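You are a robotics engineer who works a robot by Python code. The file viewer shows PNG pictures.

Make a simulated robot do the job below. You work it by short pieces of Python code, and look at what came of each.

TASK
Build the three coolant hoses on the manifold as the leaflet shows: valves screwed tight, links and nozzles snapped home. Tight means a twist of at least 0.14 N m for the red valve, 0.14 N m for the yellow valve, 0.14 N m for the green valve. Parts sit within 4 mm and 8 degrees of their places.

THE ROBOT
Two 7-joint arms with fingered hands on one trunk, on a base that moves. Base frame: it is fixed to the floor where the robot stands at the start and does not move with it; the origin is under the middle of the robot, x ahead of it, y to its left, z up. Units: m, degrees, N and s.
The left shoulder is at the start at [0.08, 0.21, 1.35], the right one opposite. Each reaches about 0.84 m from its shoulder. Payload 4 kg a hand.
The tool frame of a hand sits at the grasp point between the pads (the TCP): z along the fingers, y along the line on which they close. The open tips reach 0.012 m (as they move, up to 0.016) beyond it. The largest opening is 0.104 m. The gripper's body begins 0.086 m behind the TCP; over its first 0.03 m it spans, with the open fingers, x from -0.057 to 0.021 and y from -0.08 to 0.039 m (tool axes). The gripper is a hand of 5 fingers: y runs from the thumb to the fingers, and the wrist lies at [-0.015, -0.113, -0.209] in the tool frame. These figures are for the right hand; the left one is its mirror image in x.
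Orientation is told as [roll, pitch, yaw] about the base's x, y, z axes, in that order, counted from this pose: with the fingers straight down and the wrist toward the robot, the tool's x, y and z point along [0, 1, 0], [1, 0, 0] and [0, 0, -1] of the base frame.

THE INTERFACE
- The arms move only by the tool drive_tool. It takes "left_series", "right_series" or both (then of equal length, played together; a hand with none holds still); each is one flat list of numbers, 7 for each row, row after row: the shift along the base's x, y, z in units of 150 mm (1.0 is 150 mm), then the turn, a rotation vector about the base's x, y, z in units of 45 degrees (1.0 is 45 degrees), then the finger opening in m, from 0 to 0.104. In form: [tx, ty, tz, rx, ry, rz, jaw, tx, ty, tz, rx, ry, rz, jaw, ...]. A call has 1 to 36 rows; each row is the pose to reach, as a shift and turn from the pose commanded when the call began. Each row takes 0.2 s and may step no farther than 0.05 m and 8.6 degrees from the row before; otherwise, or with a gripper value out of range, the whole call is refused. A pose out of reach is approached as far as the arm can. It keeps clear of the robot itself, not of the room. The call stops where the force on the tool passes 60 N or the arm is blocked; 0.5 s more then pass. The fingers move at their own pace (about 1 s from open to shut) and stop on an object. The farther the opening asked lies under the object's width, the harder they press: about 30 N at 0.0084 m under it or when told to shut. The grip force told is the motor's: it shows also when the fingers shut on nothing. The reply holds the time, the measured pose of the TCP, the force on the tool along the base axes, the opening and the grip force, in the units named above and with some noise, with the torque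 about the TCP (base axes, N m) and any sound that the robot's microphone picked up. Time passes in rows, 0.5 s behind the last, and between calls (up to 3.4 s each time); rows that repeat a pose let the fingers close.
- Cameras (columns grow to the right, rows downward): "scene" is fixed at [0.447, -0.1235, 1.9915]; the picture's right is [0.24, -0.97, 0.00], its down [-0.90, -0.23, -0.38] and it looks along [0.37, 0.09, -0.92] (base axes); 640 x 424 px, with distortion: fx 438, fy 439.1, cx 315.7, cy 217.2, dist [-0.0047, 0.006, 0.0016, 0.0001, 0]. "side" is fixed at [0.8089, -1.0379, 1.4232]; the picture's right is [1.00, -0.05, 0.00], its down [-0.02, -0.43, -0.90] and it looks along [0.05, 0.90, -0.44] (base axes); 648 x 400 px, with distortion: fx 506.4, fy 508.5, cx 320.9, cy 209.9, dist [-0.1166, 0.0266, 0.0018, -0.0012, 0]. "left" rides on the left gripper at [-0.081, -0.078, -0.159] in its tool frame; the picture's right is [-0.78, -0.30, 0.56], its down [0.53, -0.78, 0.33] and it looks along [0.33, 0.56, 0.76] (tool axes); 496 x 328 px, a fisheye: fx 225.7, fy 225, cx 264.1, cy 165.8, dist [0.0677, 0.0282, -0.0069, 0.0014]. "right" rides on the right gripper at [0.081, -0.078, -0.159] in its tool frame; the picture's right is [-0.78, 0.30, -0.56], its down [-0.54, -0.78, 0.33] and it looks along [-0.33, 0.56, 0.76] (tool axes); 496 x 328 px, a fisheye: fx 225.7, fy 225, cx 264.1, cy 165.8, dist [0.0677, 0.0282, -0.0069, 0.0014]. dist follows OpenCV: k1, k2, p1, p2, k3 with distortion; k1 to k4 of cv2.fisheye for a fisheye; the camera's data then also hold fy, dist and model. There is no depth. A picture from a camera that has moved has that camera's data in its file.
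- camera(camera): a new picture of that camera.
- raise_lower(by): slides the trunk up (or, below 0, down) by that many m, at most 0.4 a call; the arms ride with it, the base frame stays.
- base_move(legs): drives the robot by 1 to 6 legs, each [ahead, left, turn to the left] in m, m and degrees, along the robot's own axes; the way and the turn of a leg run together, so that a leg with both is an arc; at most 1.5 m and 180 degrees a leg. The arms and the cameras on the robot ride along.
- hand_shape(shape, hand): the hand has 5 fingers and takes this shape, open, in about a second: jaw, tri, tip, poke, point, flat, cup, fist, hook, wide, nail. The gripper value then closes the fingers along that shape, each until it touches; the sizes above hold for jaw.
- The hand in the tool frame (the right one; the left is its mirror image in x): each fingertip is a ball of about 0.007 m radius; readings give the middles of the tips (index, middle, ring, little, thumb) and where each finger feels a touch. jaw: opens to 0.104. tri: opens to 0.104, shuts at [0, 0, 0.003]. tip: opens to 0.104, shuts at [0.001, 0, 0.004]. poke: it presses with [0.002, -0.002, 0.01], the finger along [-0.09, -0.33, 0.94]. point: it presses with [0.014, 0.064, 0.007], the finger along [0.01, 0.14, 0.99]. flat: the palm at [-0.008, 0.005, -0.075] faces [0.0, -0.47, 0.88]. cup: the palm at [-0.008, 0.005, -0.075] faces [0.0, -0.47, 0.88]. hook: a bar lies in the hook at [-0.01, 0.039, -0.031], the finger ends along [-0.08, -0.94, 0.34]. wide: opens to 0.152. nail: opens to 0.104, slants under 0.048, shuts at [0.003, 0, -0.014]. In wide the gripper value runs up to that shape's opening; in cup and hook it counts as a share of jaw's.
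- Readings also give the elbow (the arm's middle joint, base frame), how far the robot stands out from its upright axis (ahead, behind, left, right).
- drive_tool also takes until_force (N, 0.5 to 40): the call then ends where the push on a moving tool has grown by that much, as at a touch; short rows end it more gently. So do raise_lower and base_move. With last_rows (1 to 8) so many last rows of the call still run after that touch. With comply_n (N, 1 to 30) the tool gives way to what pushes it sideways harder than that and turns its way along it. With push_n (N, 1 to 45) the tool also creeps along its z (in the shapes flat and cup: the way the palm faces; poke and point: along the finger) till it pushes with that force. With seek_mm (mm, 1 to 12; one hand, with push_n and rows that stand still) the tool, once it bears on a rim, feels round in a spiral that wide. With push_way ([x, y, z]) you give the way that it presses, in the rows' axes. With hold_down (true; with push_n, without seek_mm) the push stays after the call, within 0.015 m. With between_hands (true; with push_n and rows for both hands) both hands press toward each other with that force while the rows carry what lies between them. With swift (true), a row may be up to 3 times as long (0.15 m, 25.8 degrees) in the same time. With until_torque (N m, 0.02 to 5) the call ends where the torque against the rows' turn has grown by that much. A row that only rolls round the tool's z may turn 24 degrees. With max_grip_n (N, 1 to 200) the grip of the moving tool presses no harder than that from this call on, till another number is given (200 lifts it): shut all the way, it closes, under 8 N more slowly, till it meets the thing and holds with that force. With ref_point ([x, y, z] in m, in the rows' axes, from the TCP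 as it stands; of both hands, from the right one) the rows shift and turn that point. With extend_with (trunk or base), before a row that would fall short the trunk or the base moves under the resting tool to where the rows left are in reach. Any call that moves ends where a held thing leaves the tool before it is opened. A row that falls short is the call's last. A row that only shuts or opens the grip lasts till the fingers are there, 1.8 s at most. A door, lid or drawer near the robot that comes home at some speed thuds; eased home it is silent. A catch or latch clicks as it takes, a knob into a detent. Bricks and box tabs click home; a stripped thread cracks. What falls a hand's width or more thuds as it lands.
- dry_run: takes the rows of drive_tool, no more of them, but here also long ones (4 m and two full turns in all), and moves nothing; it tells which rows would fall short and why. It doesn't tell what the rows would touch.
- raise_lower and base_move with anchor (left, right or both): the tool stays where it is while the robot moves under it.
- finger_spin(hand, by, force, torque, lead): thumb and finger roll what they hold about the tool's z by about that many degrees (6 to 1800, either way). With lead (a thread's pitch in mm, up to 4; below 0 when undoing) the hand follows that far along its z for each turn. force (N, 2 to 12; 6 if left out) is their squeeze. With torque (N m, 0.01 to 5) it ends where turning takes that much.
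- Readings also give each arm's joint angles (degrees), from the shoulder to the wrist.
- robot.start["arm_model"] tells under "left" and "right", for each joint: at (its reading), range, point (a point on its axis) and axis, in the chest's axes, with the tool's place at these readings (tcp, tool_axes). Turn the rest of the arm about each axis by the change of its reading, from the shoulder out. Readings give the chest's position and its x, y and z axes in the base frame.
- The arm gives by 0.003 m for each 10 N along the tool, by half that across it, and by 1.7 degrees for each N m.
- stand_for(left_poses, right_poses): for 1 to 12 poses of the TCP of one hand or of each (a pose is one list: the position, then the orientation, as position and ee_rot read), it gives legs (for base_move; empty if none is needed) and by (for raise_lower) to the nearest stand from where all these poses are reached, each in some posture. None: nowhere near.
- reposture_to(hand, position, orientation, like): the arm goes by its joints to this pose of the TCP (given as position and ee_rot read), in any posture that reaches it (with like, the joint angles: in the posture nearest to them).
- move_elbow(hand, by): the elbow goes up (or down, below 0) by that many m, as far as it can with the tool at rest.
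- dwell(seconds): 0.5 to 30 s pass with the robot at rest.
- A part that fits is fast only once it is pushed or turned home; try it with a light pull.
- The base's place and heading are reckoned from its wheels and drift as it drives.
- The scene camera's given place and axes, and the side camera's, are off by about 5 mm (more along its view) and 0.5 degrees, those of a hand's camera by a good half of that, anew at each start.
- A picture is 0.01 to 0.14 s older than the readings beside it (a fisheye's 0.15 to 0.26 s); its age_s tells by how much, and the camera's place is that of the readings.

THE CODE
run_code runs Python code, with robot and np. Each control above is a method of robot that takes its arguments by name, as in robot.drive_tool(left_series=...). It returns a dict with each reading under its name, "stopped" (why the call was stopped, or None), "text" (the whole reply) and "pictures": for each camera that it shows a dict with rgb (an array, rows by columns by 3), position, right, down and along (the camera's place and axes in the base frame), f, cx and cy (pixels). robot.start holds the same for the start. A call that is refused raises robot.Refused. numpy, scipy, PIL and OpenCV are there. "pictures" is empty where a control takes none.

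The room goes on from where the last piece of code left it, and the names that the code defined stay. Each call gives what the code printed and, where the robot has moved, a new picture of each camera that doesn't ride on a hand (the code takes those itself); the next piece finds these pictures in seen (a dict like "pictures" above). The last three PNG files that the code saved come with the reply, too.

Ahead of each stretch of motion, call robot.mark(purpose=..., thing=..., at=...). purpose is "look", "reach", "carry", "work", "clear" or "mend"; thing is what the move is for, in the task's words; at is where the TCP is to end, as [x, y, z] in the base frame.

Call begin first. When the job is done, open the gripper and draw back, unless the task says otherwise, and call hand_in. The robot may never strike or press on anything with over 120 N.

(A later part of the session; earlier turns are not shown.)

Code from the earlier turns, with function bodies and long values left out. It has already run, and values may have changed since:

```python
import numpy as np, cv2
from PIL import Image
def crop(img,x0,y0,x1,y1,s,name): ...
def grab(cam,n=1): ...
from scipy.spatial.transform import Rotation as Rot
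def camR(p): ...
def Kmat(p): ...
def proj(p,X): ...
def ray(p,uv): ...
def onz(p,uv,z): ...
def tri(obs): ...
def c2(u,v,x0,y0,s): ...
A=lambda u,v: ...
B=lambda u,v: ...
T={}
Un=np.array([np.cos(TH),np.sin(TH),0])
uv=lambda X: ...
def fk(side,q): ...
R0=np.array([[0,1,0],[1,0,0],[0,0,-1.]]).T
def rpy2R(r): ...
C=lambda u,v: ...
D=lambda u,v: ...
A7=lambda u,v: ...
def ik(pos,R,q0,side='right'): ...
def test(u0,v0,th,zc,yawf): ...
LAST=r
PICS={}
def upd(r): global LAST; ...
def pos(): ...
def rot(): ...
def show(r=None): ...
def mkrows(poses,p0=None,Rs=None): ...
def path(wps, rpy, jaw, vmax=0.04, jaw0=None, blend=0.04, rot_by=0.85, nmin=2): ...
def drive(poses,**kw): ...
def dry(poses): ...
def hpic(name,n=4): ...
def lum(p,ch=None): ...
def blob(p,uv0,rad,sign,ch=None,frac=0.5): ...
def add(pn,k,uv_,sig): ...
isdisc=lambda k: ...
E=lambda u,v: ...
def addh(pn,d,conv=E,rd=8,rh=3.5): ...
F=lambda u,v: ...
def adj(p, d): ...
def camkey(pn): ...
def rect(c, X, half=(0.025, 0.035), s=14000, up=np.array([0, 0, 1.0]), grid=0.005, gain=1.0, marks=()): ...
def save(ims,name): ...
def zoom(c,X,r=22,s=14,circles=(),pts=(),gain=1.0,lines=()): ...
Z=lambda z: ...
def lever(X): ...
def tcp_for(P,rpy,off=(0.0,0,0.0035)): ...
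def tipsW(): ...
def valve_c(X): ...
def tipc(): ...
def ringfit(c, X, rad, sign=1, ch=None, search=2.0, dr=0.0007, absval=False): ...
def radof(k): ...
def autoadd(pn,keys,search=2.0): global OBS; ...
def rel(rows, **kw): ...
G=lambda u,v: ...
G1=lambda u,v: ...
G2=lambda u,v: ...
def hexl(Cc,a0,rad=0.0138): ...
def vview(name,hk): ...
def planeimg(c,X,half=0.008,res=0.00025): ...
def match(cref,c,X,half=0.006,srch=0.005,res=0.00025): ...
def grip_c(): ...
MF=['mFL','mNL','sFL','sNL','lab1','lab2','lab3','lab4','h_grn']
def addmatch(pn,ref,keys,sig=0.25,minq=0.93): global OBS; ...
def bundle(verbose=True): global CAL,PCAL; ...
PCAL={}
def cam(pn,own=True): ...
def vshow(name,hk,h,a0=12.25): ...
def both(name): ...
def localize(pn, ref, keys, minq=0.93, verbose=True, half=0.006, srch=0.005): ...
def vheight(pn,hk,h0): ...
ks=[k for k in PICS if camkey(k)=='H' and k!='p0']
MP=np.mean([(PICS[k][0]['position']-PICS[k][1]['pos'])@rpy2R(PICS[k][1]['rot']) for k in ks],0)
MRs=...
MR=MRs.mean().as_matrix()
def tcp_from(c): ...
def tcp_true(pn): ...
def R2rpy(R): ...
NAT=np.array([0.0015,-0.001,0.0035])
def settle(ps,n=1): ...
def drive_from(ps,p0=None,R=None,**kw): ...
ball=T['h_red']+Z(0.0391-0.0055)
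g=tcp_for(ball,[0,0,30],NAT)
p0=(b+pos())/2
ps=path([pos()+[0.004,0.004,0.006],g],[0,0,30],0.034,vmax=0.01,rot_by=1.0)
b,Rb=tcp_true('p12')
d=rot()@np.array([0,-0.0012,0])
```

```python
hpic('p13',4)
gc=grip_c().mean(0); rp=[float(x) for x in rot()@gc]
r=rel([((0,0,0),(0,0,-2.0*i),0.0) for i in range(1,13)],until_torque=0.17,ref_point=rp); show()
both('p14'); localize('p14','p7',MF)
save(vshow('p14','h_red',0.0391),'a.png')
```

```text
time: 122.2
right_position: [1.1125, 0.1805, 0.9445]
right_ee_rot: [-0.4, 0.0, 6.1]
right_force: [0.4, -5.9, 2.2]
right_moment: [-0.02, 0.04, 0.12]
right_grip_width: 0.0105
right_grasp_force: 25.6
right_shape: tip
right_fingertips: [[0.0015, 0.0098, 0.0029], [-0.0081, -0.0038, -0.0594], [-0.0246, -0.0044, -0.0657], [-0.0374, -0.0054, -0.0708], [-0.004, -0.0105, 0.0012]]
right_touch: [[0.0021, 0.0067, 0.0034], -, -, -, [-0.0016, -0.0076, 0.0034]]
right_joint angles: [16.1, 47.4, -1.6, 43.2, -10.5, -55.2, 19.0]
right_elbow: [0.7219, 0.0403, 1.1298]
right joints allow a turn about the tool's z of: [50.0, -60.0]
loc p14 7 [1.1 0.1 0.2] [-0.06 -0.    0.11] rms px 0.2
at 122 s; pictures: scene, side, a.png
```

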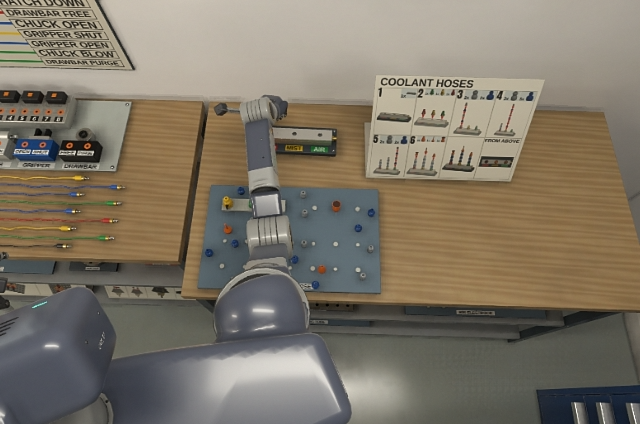

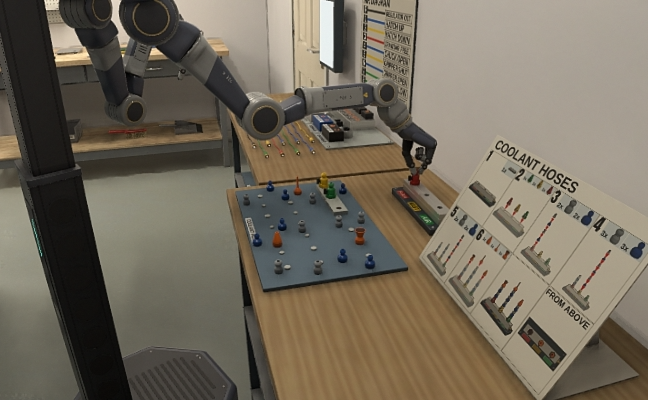

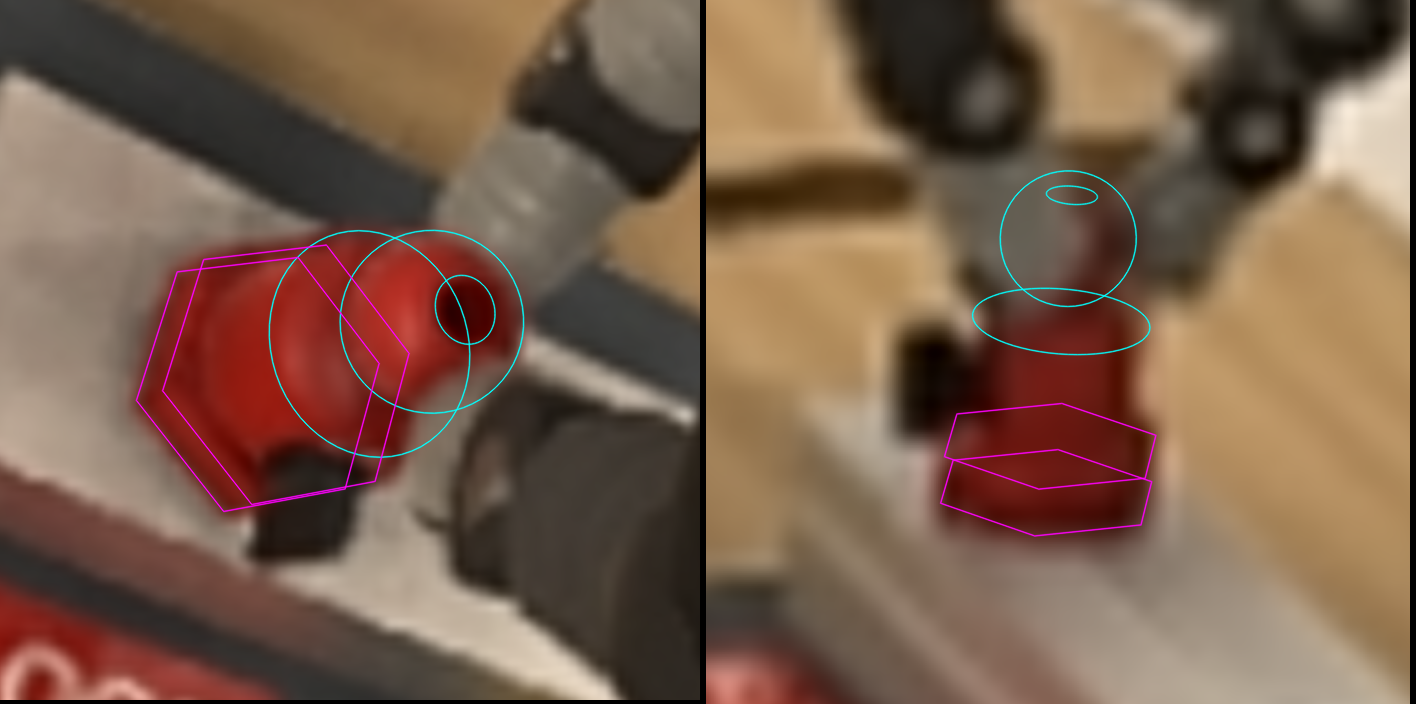

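```python
g=T['h_red']+Z(0.055)
robot.mark(purpose="mend",thing="red valve",at=[float(x) for x in g])
p0=pos();R_=rot()
ps=[(p0,R_,0.035),(p0,R_,0.035)]+path([g],[0,0,35],0.045,vmax=0.01,rot_by=1.0)
r=drive(ps); 
r=upd(robot.hand_shape(shape='tri',hand='right')); show()
both('p15')
save([zoom(cam('p15'),pos(),r=70,s=5,gain=1.4),zoom(cam('SDp15'),pos(),r=35,s=10,gain=1.4)],'a.png')
print(dry(path([T['h_red']+Z(0.018)],[0,0,62],0.04)))
print(dry(path([T['h_red']+Z(0.018)],[0,0,70],0.04)))
```

```text
time: 126.3
right_position: [1.1131, 0.1868, 0.9613]
right_ee_rot: [0.2, 0.0, 35.1]
right_force: [-0.1, 0.0, 0.4]
right_moment: [-0.02, -0.02, -0.01]
right_grip_width: 0.0932
right_grasp_force: 0.0
right_shape: tri
right_fingertips: [[0.0082, 0.0585, 0.003], [-0.0089, 0.0541, 0.0047], [-0.0253, -0.0069, -0.0545], [-0.0361, -0.0085, -0.0616], [0.0004, -0.0591, 0.0012]]
right_joint angles: [21.8, 50.5, -0.9, 41.3, 15.0, -57.2, -23.6]
right_elbow: [0.7397, 0.0268, 1.1438]
every row is in reach
right fingertips at the last pose, as now bent (base frame): [[1.132, 0.24, 0.922], [1.148, 0.231, 0.921], [1.131, 0.166, 0.98], [1.141, 0.159, 0.986], [1.085, 0.132, 0.924]]
right hand would fall short: row 6, 7 (row 6: joint 4 at its end (1 is at the shoulder); short by 0.006 m and 3.0 degrees; the last pose is in reach with the trunk moved by -0.05 m; with extend_with the robot looks for a place from which the rows are in reach)
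right fingertips at the last pose, as now bent (base frame): [[1.124, 0.242, 0.922], [1.141, 0.236, 0.921], [1.134, 0.168, 0.98], [1.144, 0.164, 0.986], [1.092, 0.128, 0.924]]
at 128 s; pictures: scene, side, a.png
```

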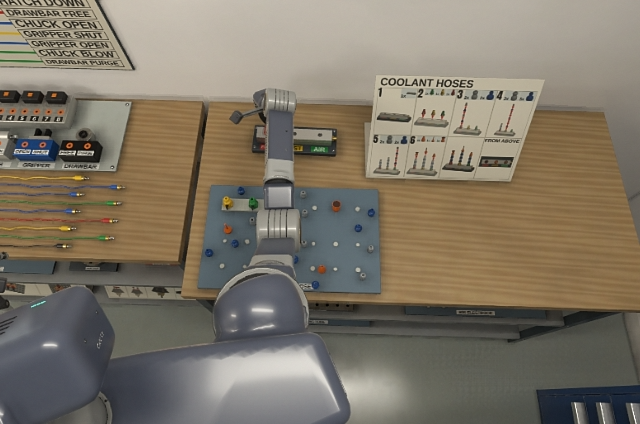

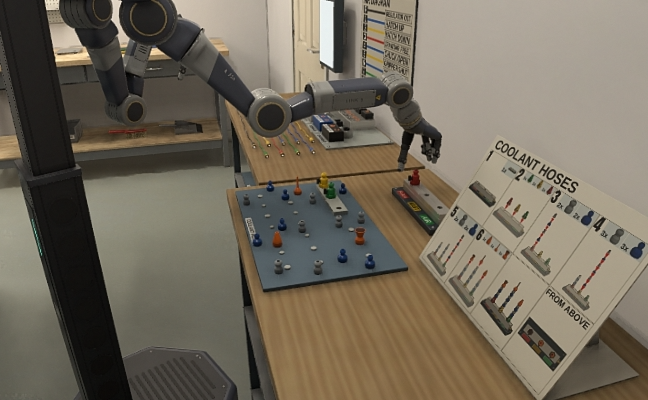

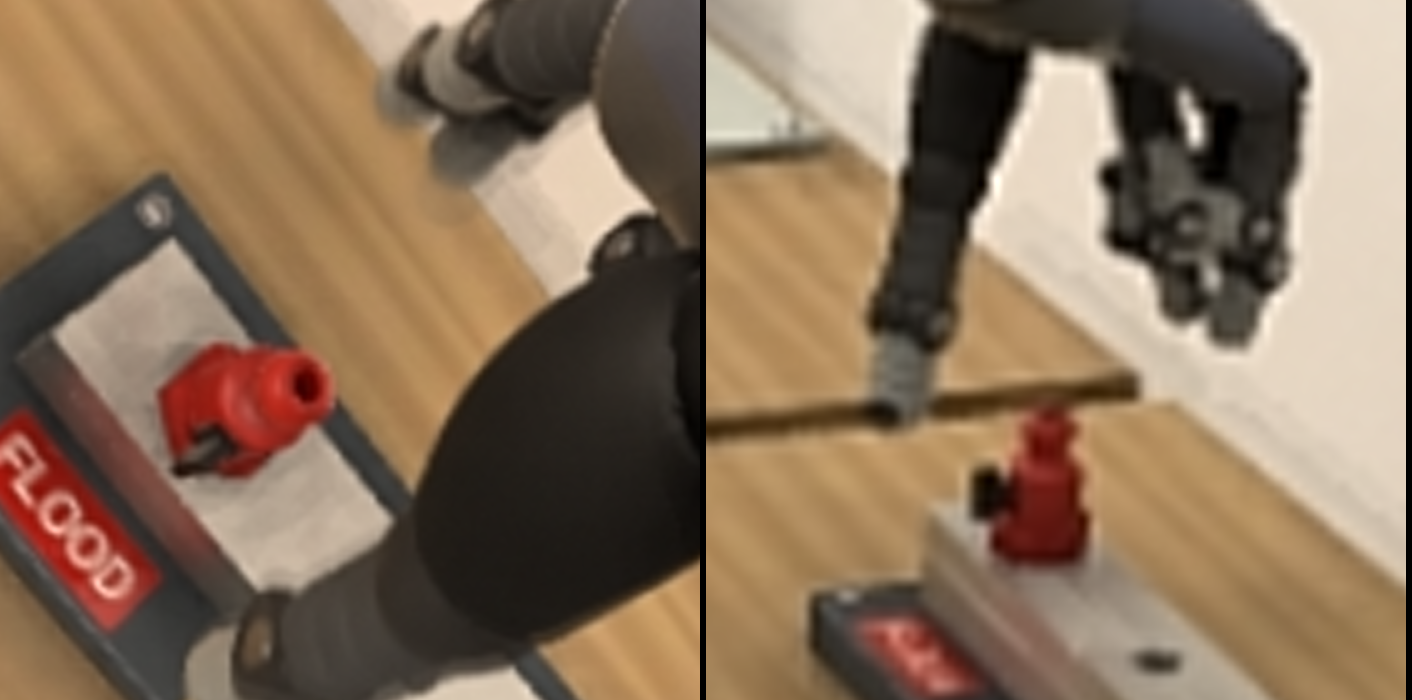

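```python
NAT3=np.array([0.0,0.0005,0.0035])
body=T['h_red']+Z(0.0158)
g=tcp_for(body,[0,0,58],NAT3)
robot.mark(purpose="reach",thing="red valve",at=[float(x) for x in g])
ps=path([g+Z(0.02),g],[0,0,58],0.04,vmax=0.012,rot_by=0.6,blend=0.01)
r=drive(settle(ps)); show(); print(g)
both('p16'); localize('p16','p7',MF,minq=0.85); b,Rb=tcp_true('p16'); print('in tool',(body-b)@Rb,(body-pos())@rot())
save(vshow('p16','h_red',0.0391),'a.png'); crop(PICS['p16'][0]['rgb'],0,0,496,328,3,'b.png')
```

```text
time: 129.2
right_position: [1.1123, 0.184, 0.9267]
right_ee_rot: [0.2, 0.2, 57.8]
right_force: [-0.5, -0.4, 0.0]
right_moment: [0.01, 0.01, 0.01]
right_grip_width: 0.0382
right_grasp_force: 0.1
right_shape: tri
right_fingertips: [[0.0096, 0.0279, 0.0037], [-0.009, 0.0273, 0.0041], [-0.0253, -0.0069, -0.0545], [-0.0361, -0.0085, -0.0616], [-0.0007, -0.0283, 0.0029]]
right_joint angles: [25.1, 59.2, 1.4, 19.1, 30.8, -55.6, -59.7]
right_elbow: [0.7666, 0.0222, 1.1803]
right joints allow a turn about the tool's z of: [100.0, 0.0]
[1.1121 0.1836 0.9263]
loc p16 5 [ 1.2 -0.8 -1.1] [ 0.02  0.05 -0.04] rms px 0.11
in tool [0.0007 0.0001 0.0045] [-0.0001  0.      0.0039]
at 129 s; pictures: scene, side, a.png, b.png
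```

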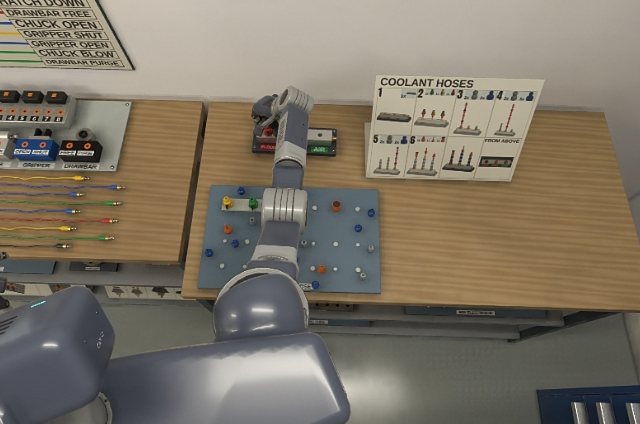

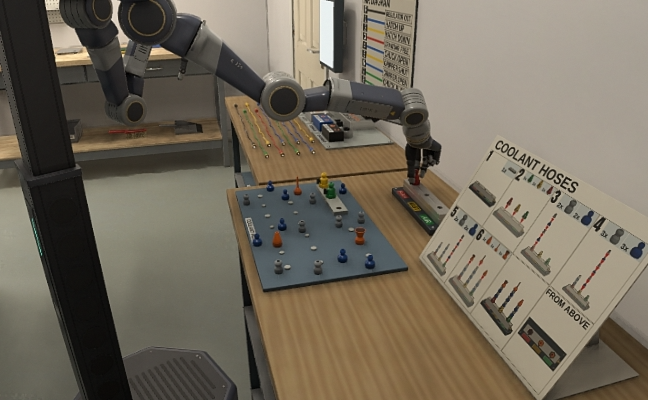

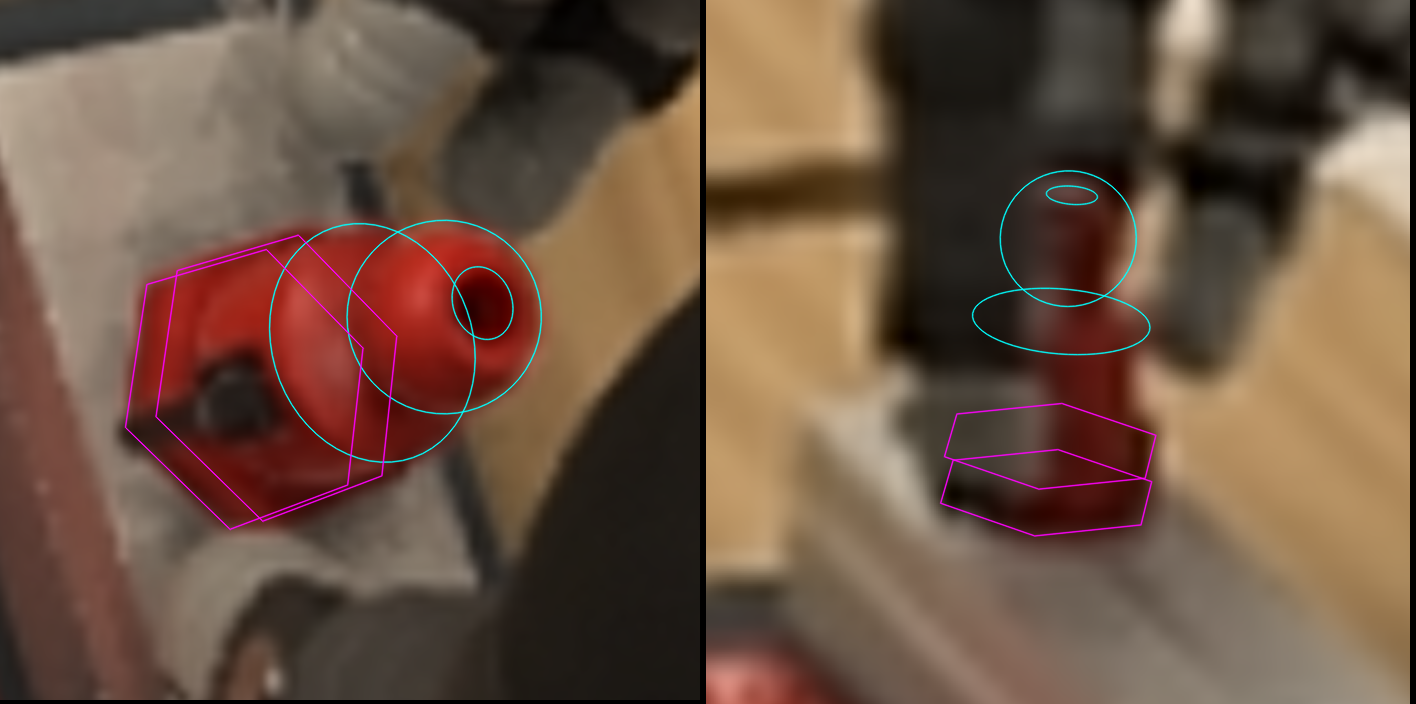

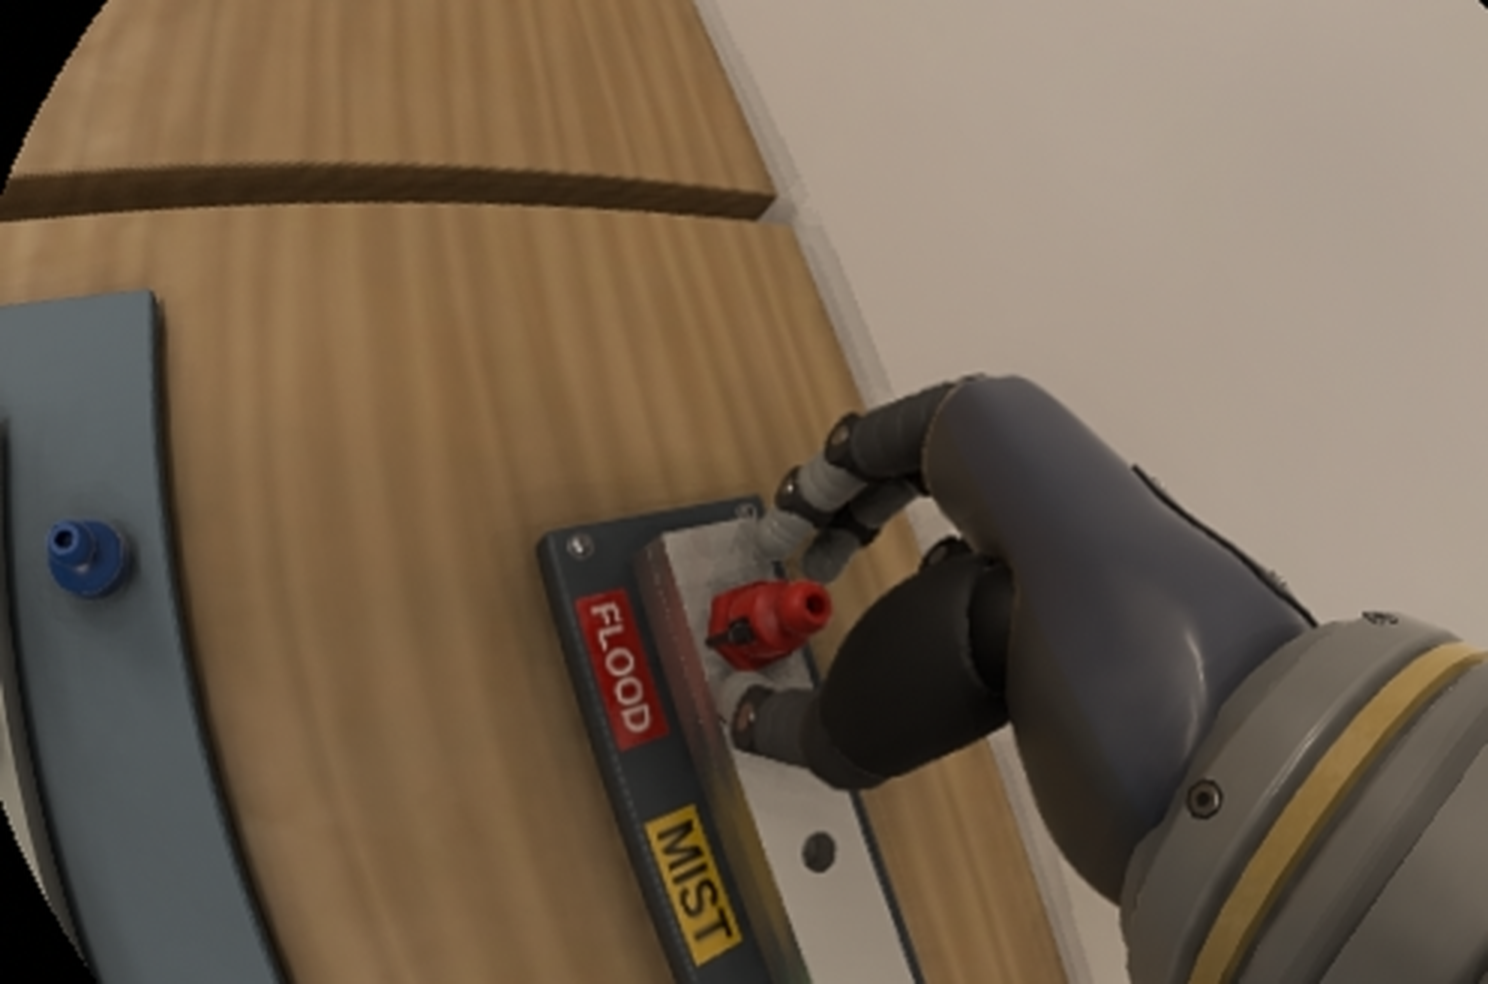

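```python
robot.mark(purpose="work",thing="red valve",at=[float(x) for x in pos()])
r=rel([((0,0,0),0.0)]*3,max_grip_n=30); show()
hpic('p17',4)
rp=[float(x) for x in rot()@np.array([0.0005,0.0003,0.0035])]
if len(grip_c())==3 and np.linalg.norm(LAST['right_force'])<8:
    r=rel([((0,0,0),(0,0,-1.5*i),0.0) for i in range(1,17)],until_torque=0.18,ref_point=rp); show()
both('p18'); localize('p18','p7',MF,minq=0.85)
save(vshow('p18','h_red',0.0391),'a.png')
```

```text
time: 131.3
right_position: [1.1122, 0.1801, 0.9264]
right_ee_rot: [0.2, -0.3, 57.8]
right_force: [-2.1, -5.6, 2.4]
right_mean force: [-0.56, -0.39, 0.7]
right_moment: [0.23, -0.12, 0.17]
right_grip_width: 0.0092
right_grasp_force: 30.1
right_shape: tri
right_fingertips: [[0.0087, 0.0151, 0.0054], [-0.0133, 0.0084, 0.0025], [-0.0246, -0.0072, -0.0643], [-0.0356, -0.0069, -0.0695], [0.0012, -0.0119, 0.002]]
right_touch: [[0.0067, 0.0138, 0.0072], [-0.0088, 0.0063, 0.0074], -, -, [0.0015, -0.0073, 0.0019]]
right_joint angles: [25.3, 59.1, 1.7, 19.0, 31.2, -55.5, -60.5]
right_elbow: [0.7682, 0.0204, 1.1794]
right joints allow a turn about the tool's z of: [100.0, 0.0]
time: 134.9
right_position: [1.1136, 0.1809, 0.9273]
right_ee_rot: [0.2, -0.6, 33.4]
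right_force: [1.7, -3.8, 1.0]
right_moment: [-0.02, -0.16, -0.2]
right_grip_width: 0.0078
right_grasp_force: 30.2
right_shape: tri
right_fingertips: [[0.0097, 0.0126, 0.0047], [-0.009, 0.0099, 0.0024], [-0.0246, -0.0039, -0.0646], [-0.0368, -0.007, -0.0695], [-0.003, -0.0132, 0.0022]]
right_touch: [[0.0081, 0.0105, 0.0051], [-0.0047, 0.007, 0.009], -, -, [-0.0006, -0.0085, 0.0027]]
right_joint angles: [22.0, 48.7, -0.8, 37.5, 15.0, -50.7, -23.8]
right_elbow: [0.7341, 0.0236, 1.1366]
right joints allow a turn about the tool's z of: [70.0, -30.0]
loc p18 8 [0.6 0.3 0.1] [ 0.11 -0.08 -0.53] rms px 0.15
at 135 s; pictures: scene, side, a.png
```

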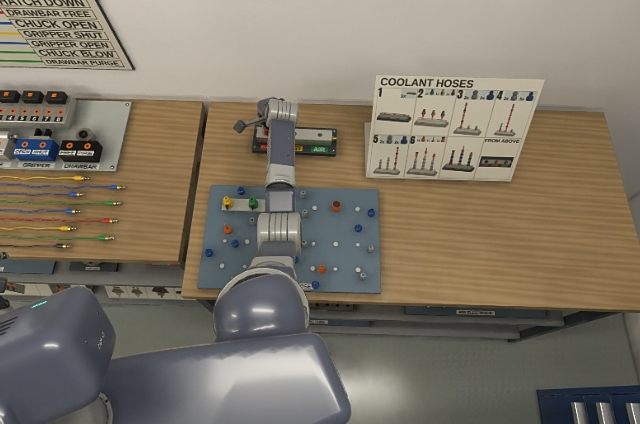

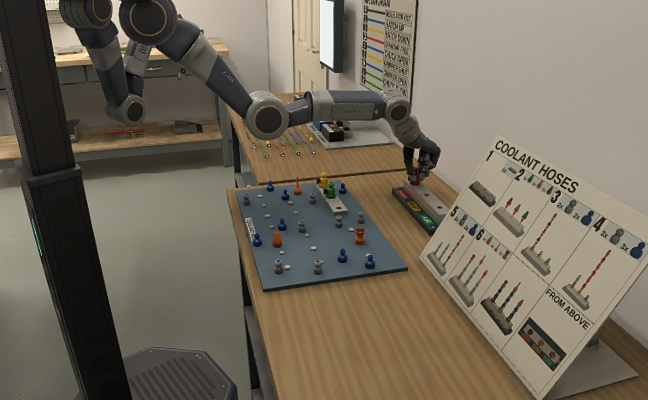

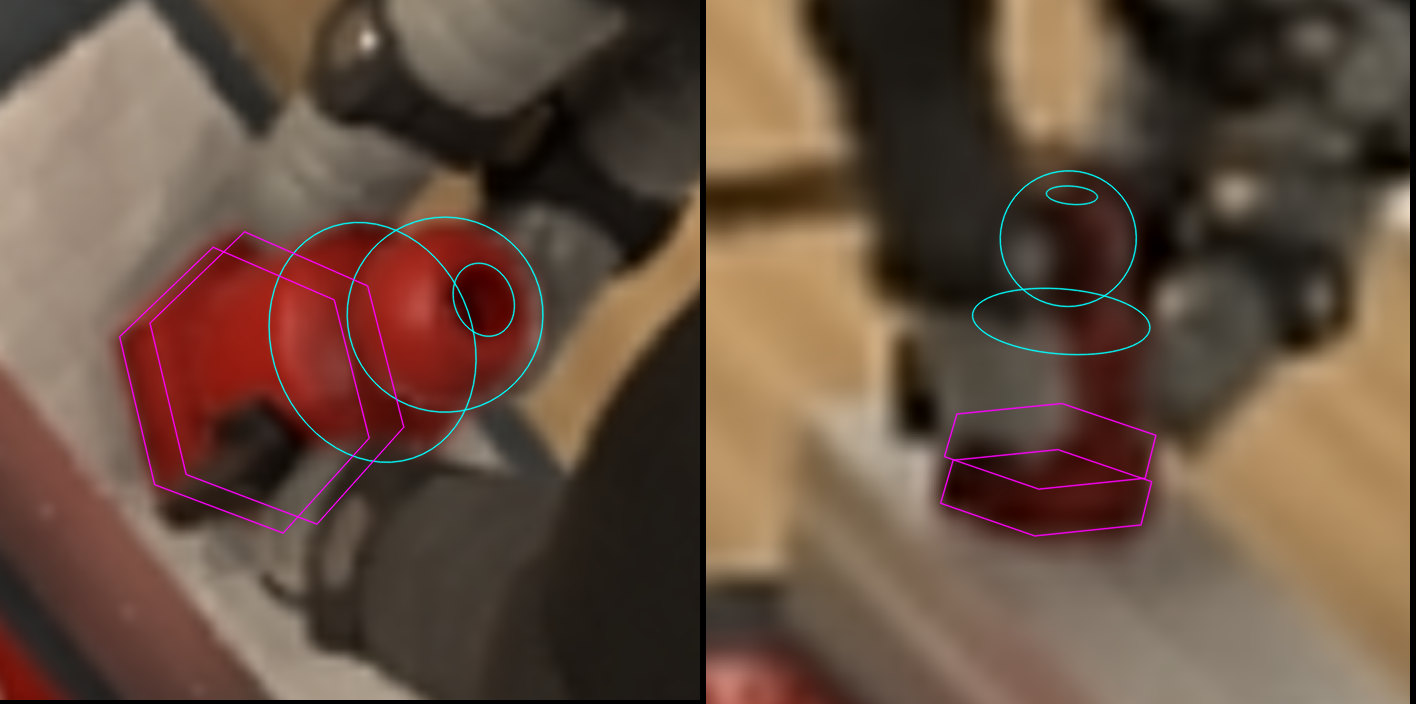

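```python
for i in range(4):
    r=upd(robot.dwell(seconds=0.5)); print(r['right_force'],r['right_mean force'],r['right_moment'],r['right_grasp_force'],r.get('right_touch'))
show()
```

```text
[1.7, -2.4, 0.6] [0.97, -3.08, 0.85] [-0.03, -0.2, -0.13] 29.9 [[0.0062, 0.0101, 0.0051], [-0.0047, 0.0065, 0.008], None, None, [-0.0012, -0.0092, 0.0019]]
[1.3, -2.8, 1.4] [1.09, -3.17, 1.62] [-0.01, -0.15, -0.14] 30.4 [[0.0075, 0.0101, 0.0039], [-0.0043, 0.007, 0.0072], None, None, [-0.0006, -0.0092, 0.0025]]
[1.5, -3.2, 0.4] [1.15, -2.83, 0.87] [0.0, -0.15, -0.15] 29.9 [[0.0085, 0.0106, 0.0044], [-0.0046, 0.0069, 0.0055], None, None, [-0.0012, -0.0087, 0.0017]]
[1.0, -2.4, 1.5] [1.3, -2.18, 0.86] [-0.04, -0.11, -0.09] 30.0 [[0.0079, 0.0095, 0.0035], [-0.0065, 0.0067, 0.0069], None, None, [-0.0014, -0.0093, 0.0013]]
time: 136.9
right_position: [1.1135, 0.1812, 0.9271]
right_ee_rot: [0.0, -0.4, 33.6]
right_force: [1.0, -2.4, 1.5]
right_mean force: [1.3, -2.18, 0.86]
right_moment: [-0.04, -0.11, -0.09]
right_grip_width: 0.0087
right_grasp_force: 30.0
right_shape: tri
right_fingertips: [[0.0103, 0.0125, 0.0041], [-0.0102, 0.0098, 0.0026], [-0.0246, -0.0039, -0.0646], [-0.0368, -0.007, -0.0695], [-0.002, -0.0125, 0.0018]]
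right_touch: [[0.0079, 0.0095, 0.0035], [-0.0065, 0.0067, 0.0069], -, -, [-0.0014, -0.0093, 0.0013]]
right_joint angles: [22.0, 48.9, -0.8, 37.1, 15.1, -50.9, -24.0]
right_elbow: [0.7338, 0.026, 1.1387]
at 137 s; pictures: scene, side
```

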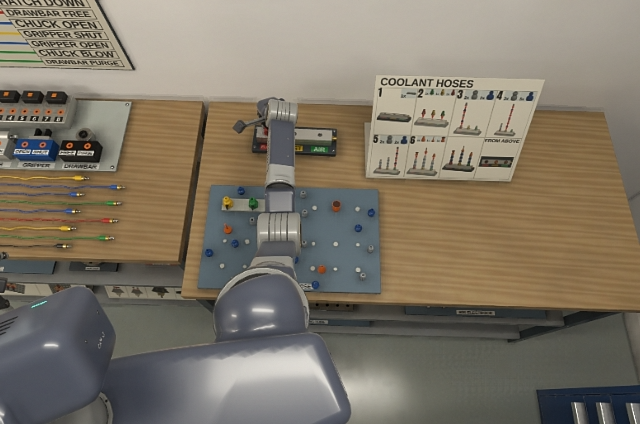

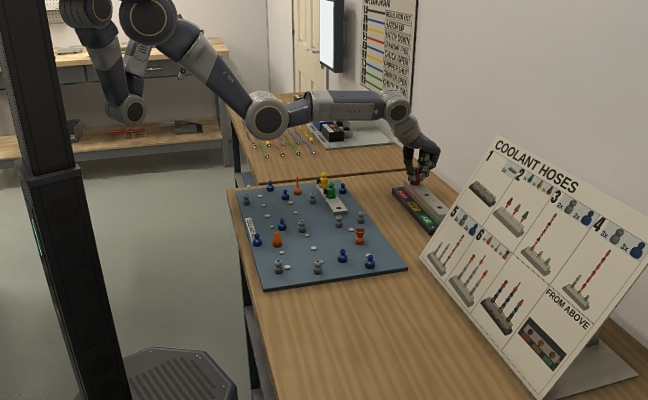

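```python
both('p19'); localize('p19','p7',MF,minq=0.85)
for n in ('p13','p15','p17'): localize(n,'p7',MF,minq=0.85)
def topview(pn,X,half=0.024,res=0.00012,gain=1.5,angs=(),circ=()):
    im=planeimg(cam(pn),X,half,res); im=np.clip(im*gain,0,255).astype(np.uint8)
    im=np.ascontiguousarray(im.transpose(1,0,2)[::-1,::-1])  # x up, y left
    n=im.shape[0]//2
    for a in angs:
        cv2.line(im,(n,n),(int(n-np.sin(np.radians(a))*n),int(n-np.cos(np.radians(a))*n)),(0,255,255),1,cv2.LINE_AA)
    for rr in circ: cv2.circle(im,(n,n),int(rr/res),(0,255,0),1,cv2.LINE_AA)
    cv2.putText(im,pn,(5,20),0,0.7,(255,255,255),2)
    return im
ns=('p11','p12','p14','p15','p16','p17','p18','p19')
def grid(ims,nc,name):
    while len(ims)%nc: ims.append(ims[0]*0)
    Image.fromarray(np.vstack([np.hstack(ims[i:i+nc]) for i in range(0,len(ims),nc)])).save(name)
grid([topview(n,T['h_red']+Z(0.007),angs=[11.2+60*i for i in range(6)]) for n in ns],4,'a.png')
grid([topview(n,T['h_red']+Z(0.021),angs=[181.2,191.2,201.2],circ=[0.019]) for n in ns],4,'b.png')
```

```text
loc p19 9 [ 0.2 -0.4  0.4] [ 0.1  -0.01  0.06] rms px 0.13
loc p13 9 [-0.6 -0.5 -0.7] [ 0.03 -0.01  0.11] rms px 0.09
loc p15 8 [ 0.9 -0.4  0.1] [0.07 0.02 0.06] rms px 0.15
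loc p17 5 [ 0.6 -1.5 -0.4] [ 0.04  0.02 -0.02] rms px 0.07
at 137 s; pictures: a.png, b.png
```

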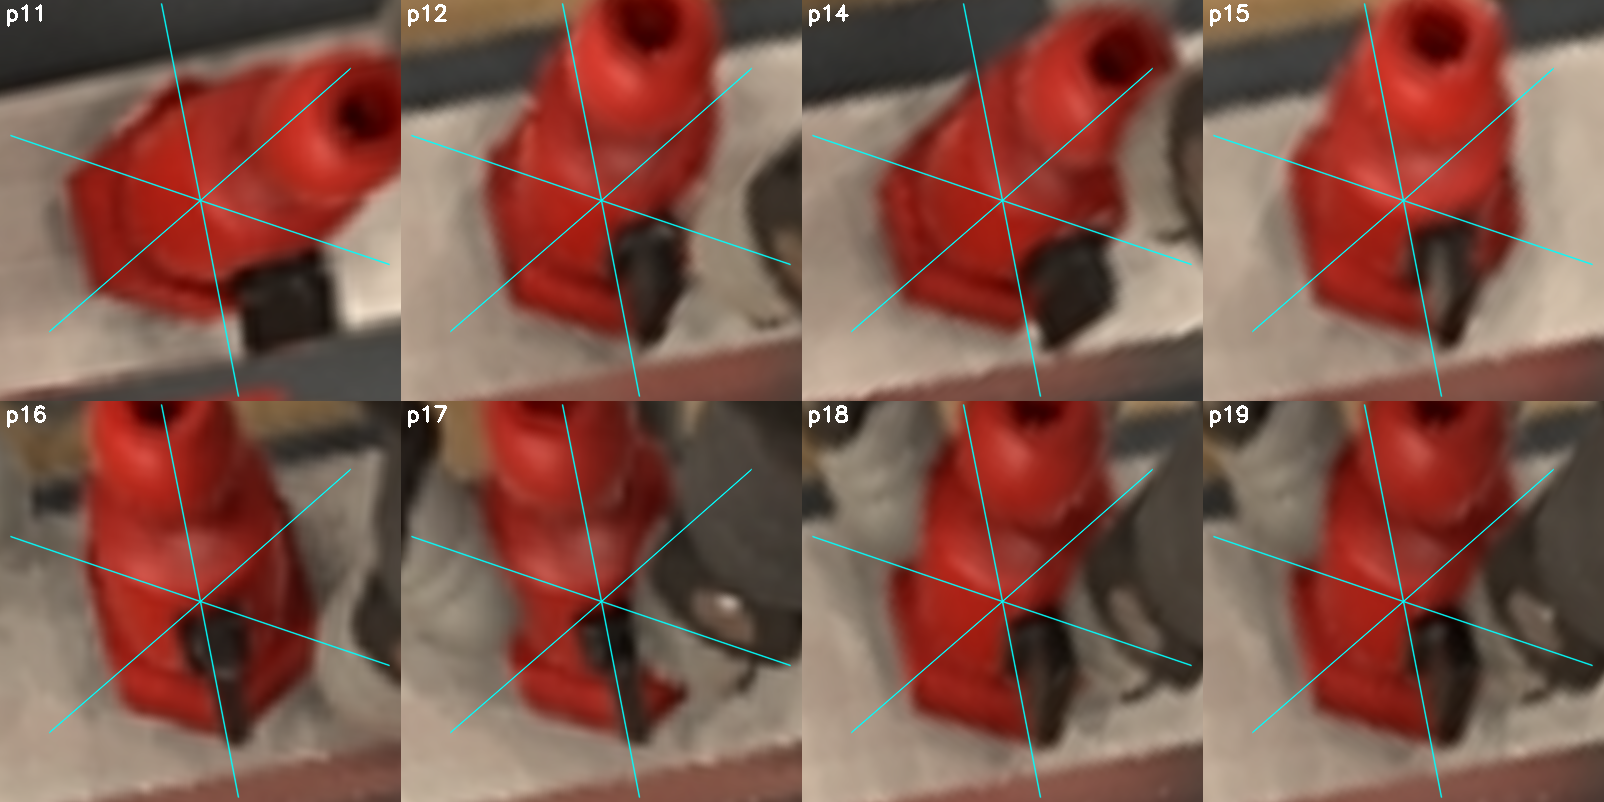

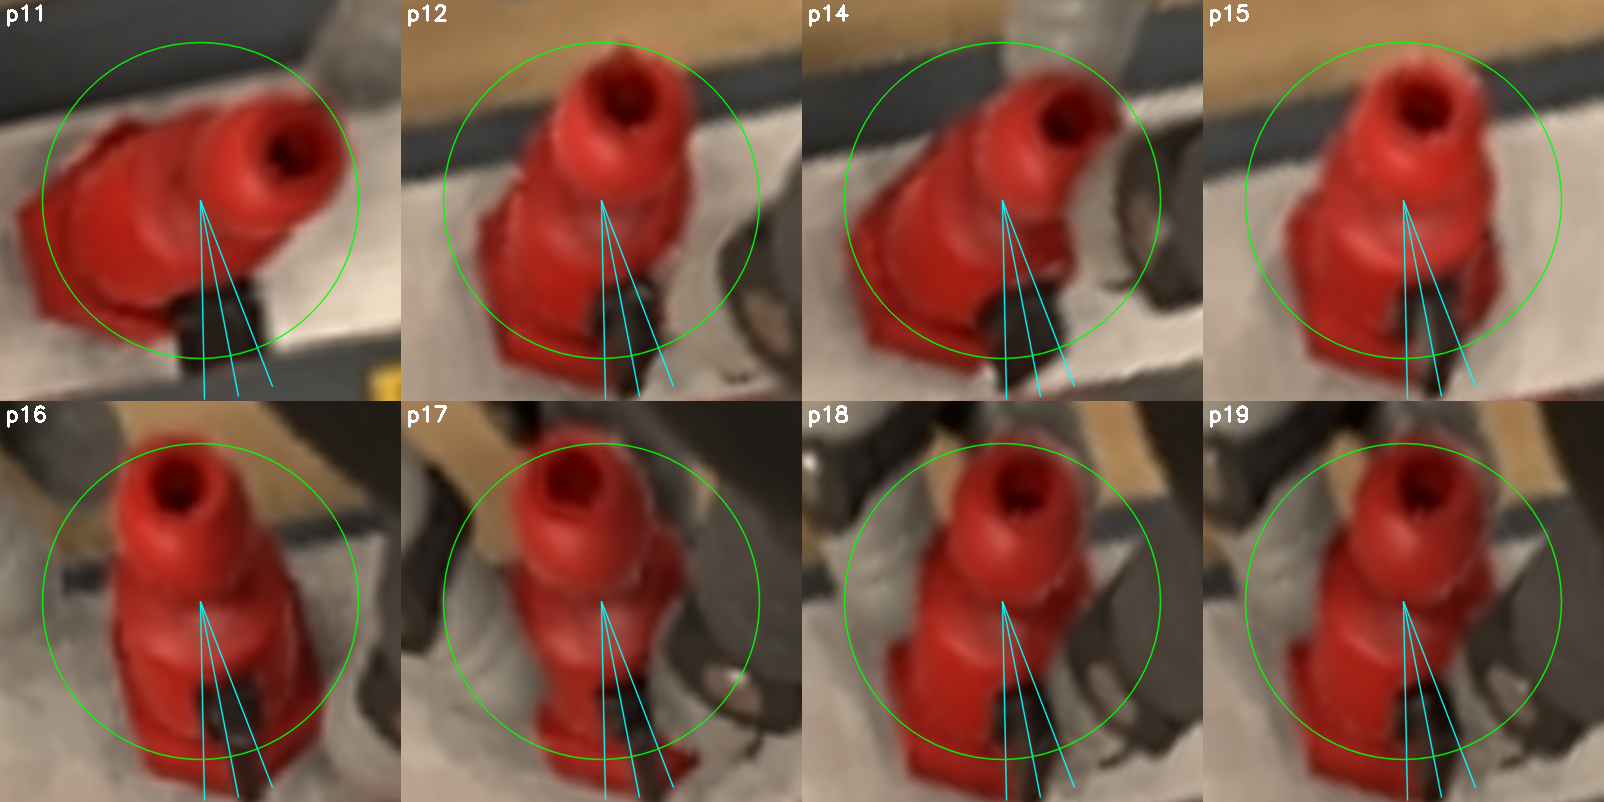

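```python
def brief(r=None):
    r=r or LAST
    print(r['time'],r['right_position'],r['right_ee_rot'],'F',r['right_force'],r.get('right_mean force'),'M',r['right_moment'],'w',r['right_grip_width'],'g',r['right_grasp_force'],'\n   tips',[r['right_fingertips'][i] for i in (0,1,4)],'\n   touch',r.get('right_touch'),r.get('stopped'),[ (k,r[k]) for k in r if 'sound' in k or 'heard' in k or 'micro' in k])
rp=[float(x) for x in rot()@np.array([0.0015,0.0005,0.0035])]
r=rel([((0,0,0),(0,0,-3*i),0.0) for i in range(1,6)],until_torque=0.3,ref_point=rp); brief()
```

```text
138.4 [1.1123, 0.1825, 0.9254] [0.2, -0.6, 19.1] F [1.8, -1.6, -0.6] None M [0.06, -0.14, 0.13] w 0.0083 g 30.2 
   tips [[0.01, 0.0119, 0.0041], [-0.0089, 0.0117, 0.003], [-0.0061, -0.012, 0.0012]] 
   touch [[0.0085, 0.0104, 0.0059], [-0.0057, 0.0082, 0.0068], None, None, [-0.0027, -0.0098, 0.0015]] None []
at 138 s; pictures: scene, side
```

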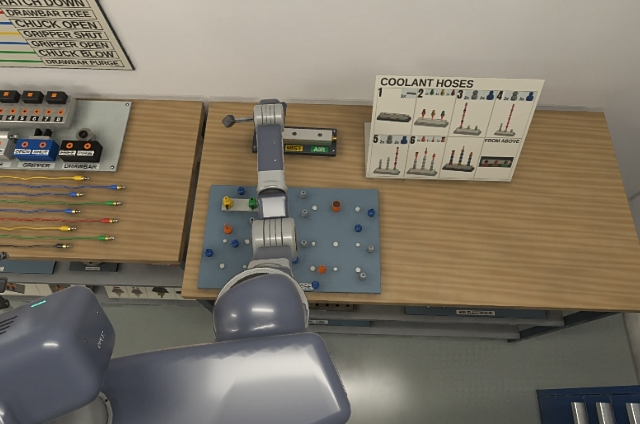

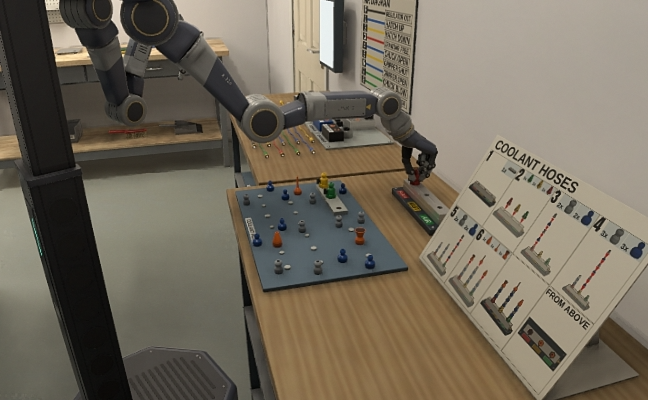

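```python
rp=[float(x) for x in rot()@np.array([0.0015,0.0005,0.0035])]
r=rel([((0,0,0),(0,0,-2.5*i),0.0) for i in range(1,4)],until_torque=0.11,ref_point=rp); brief(); print(r['text'].split('\n')[-3:])
both('p20'); localize('p20','p7',MF,minq=0.85)
grid([topview(n,T['h_red']+Z(0.007),angs=[11.2+60*i for i in range(6)]) for n in ('p14','p19','p20')],3,'a.png')
```

```text
139.4 [1.1137, 0.1823, 0.9266] [0.4, -0.6, 16.2] F [1.8, -2.4, 0.0] None M [0.03, -0.14, 0.13] w 0.0076 g 29.6 
   tips [[0.0108, 0.0116, 0.0038], [-0.0085, 0.0109, 0.0038], [-0.0052, -0.0119, 0.0004]] 
   touch [[0.0081, 0.0105, 0.0064], [-0.0058, 0.0085, 0.008], None, None, [-0.0028, -0.0094, 0.0009]] stopped in row 3 (right hand): the torque grew by the amount asked; the commanded pose is now the measured one []
['chest position: [0.3409, 0.0939, 1.3502]', 'chest axes: [[0.8021, 0.5972, -0.0023], [-0.5972, 0.8021, 0.0006], [0.0022, 0.0008, 1.0]]', 'stopped in row 3 (right hand): the torque grew by the amount asked; the commanded pose is now the measured one']
loc p20 9 [ 0.4 -0.8 -0.1] [-0.01  0.03  0.35] rms px 0.11
at 139 s; pictures: scene, side, a.png
```

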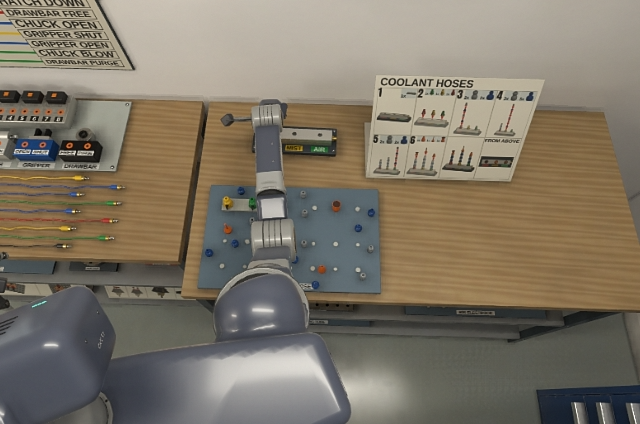

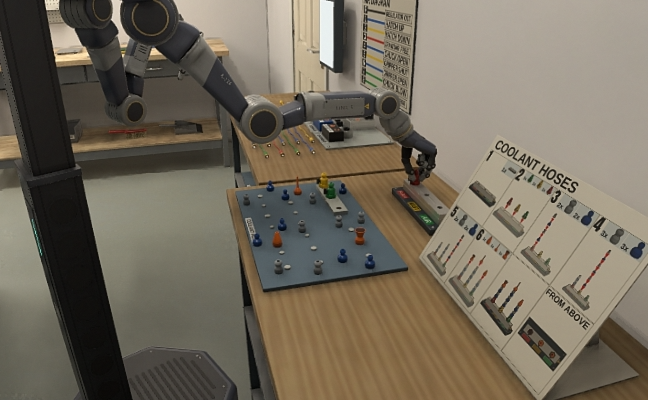

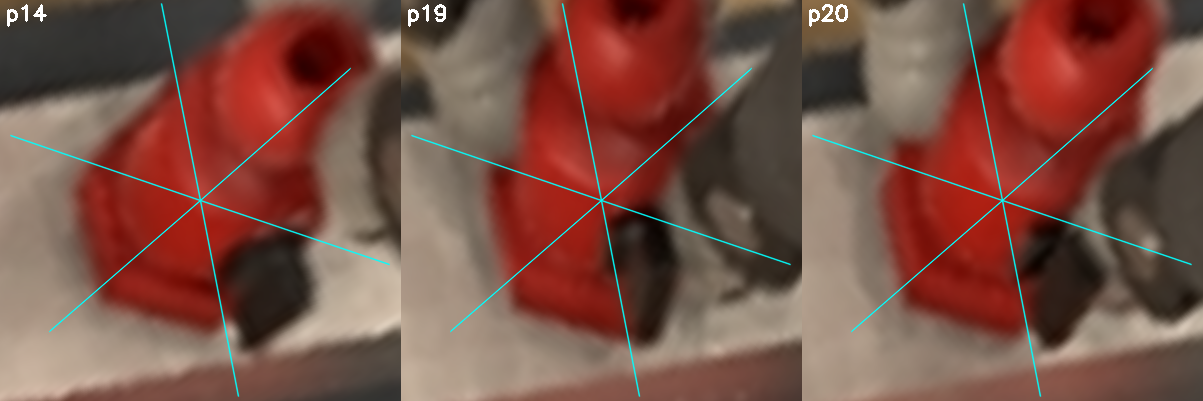

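```python
g=T['h_red']+Z(0.065)-Un*0.01
robot.mark(purpose="clear",thing="red valve",at=[float(x) for x in g])
p0=pos();R_=rot()
ps=[(p0,R_,0.04),(p0,R_,0.04)]+path([p0+Z(0.03),g],[0,0,20],0.045,vmax=0.02,blend=0.01)
r=drive(ps,max_grip_n=12); brief()
r=upd(robot.hand_shape(shape='tip',hand='right'))
ball=T['vy']+Z(-0.0055); g=tcp_for(ball,[0,0,20],NAT)
robot.mark(purpose="reach",thing="yellow valve",at=[float(x) for x in g])
ps=path([g+Z(0.055),g],[0,0,20],0.034,vmax=0.04,blend=0.035)
r=drive(settle(ps)); brief(); print(g)
both('y1'); PCAL['y1']=np.zeros(6)
save([zoom(cam('y1'),T['vy']+Z(-0.01),r=40,s=9,circles=valve_c(T['vy'])+tipc(),gain=1.4),zoom(cam('SDy1'),T['vy'],r=20,s=18,circles=valve_c(T['vy'])+tipc(),gain=1.4)],'a.png')
crop(PICS['y1'][0]['rgb'],0,0,496,328,3,'b.png')
u,s=ringfit(cam('y1'),T['vy'],0.003,1,search=4); X=onz(cam('y1'),u,T['vy'][2])[0]; b,Rb=tcp_true('y1'); print(s,X-T['vy'],(X+Z(-0.0055)-b)@Rb,(ball-pos())@rot())
```

```text
141.9 [1.1011, 0.1827, 0.972] [0.0, 0.2, 19.4] F [0.0, 0.7, -0.3] None M [0.02, 0.01, -0.02] w 0.0449 g 0.1 
   tips [[0.0092, 0.03, 0.0035], [-0.0079, 0.0292, 0.0041], [0.0002, -0.0309, 0.0032]] 
   touch None None []
145.8 [0.8769, 0.2301, 0.9185] [-0.1, -0.1, 20.4] F [-0.5, -0.9, -0.5] None M [-0.02, 0.01, -0.01] w 0.0332 g 0.0 
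   tips [[-0.0005, 0.0246, 0.0035], [-0.0086, -0.0041, -0.0473], [0.0002, -0.0253, 0.0034]] 
   touch None None []
[0.876  0.2308 0.9184]
5.553283155038241 [-0.0003  0.0003  0.    ] [ 0.0034 -0.0011  0.0035] [ 0.0025 -0.0016  0.0036]
at 146 s; pictures: scene, side, a.png, b.png
```

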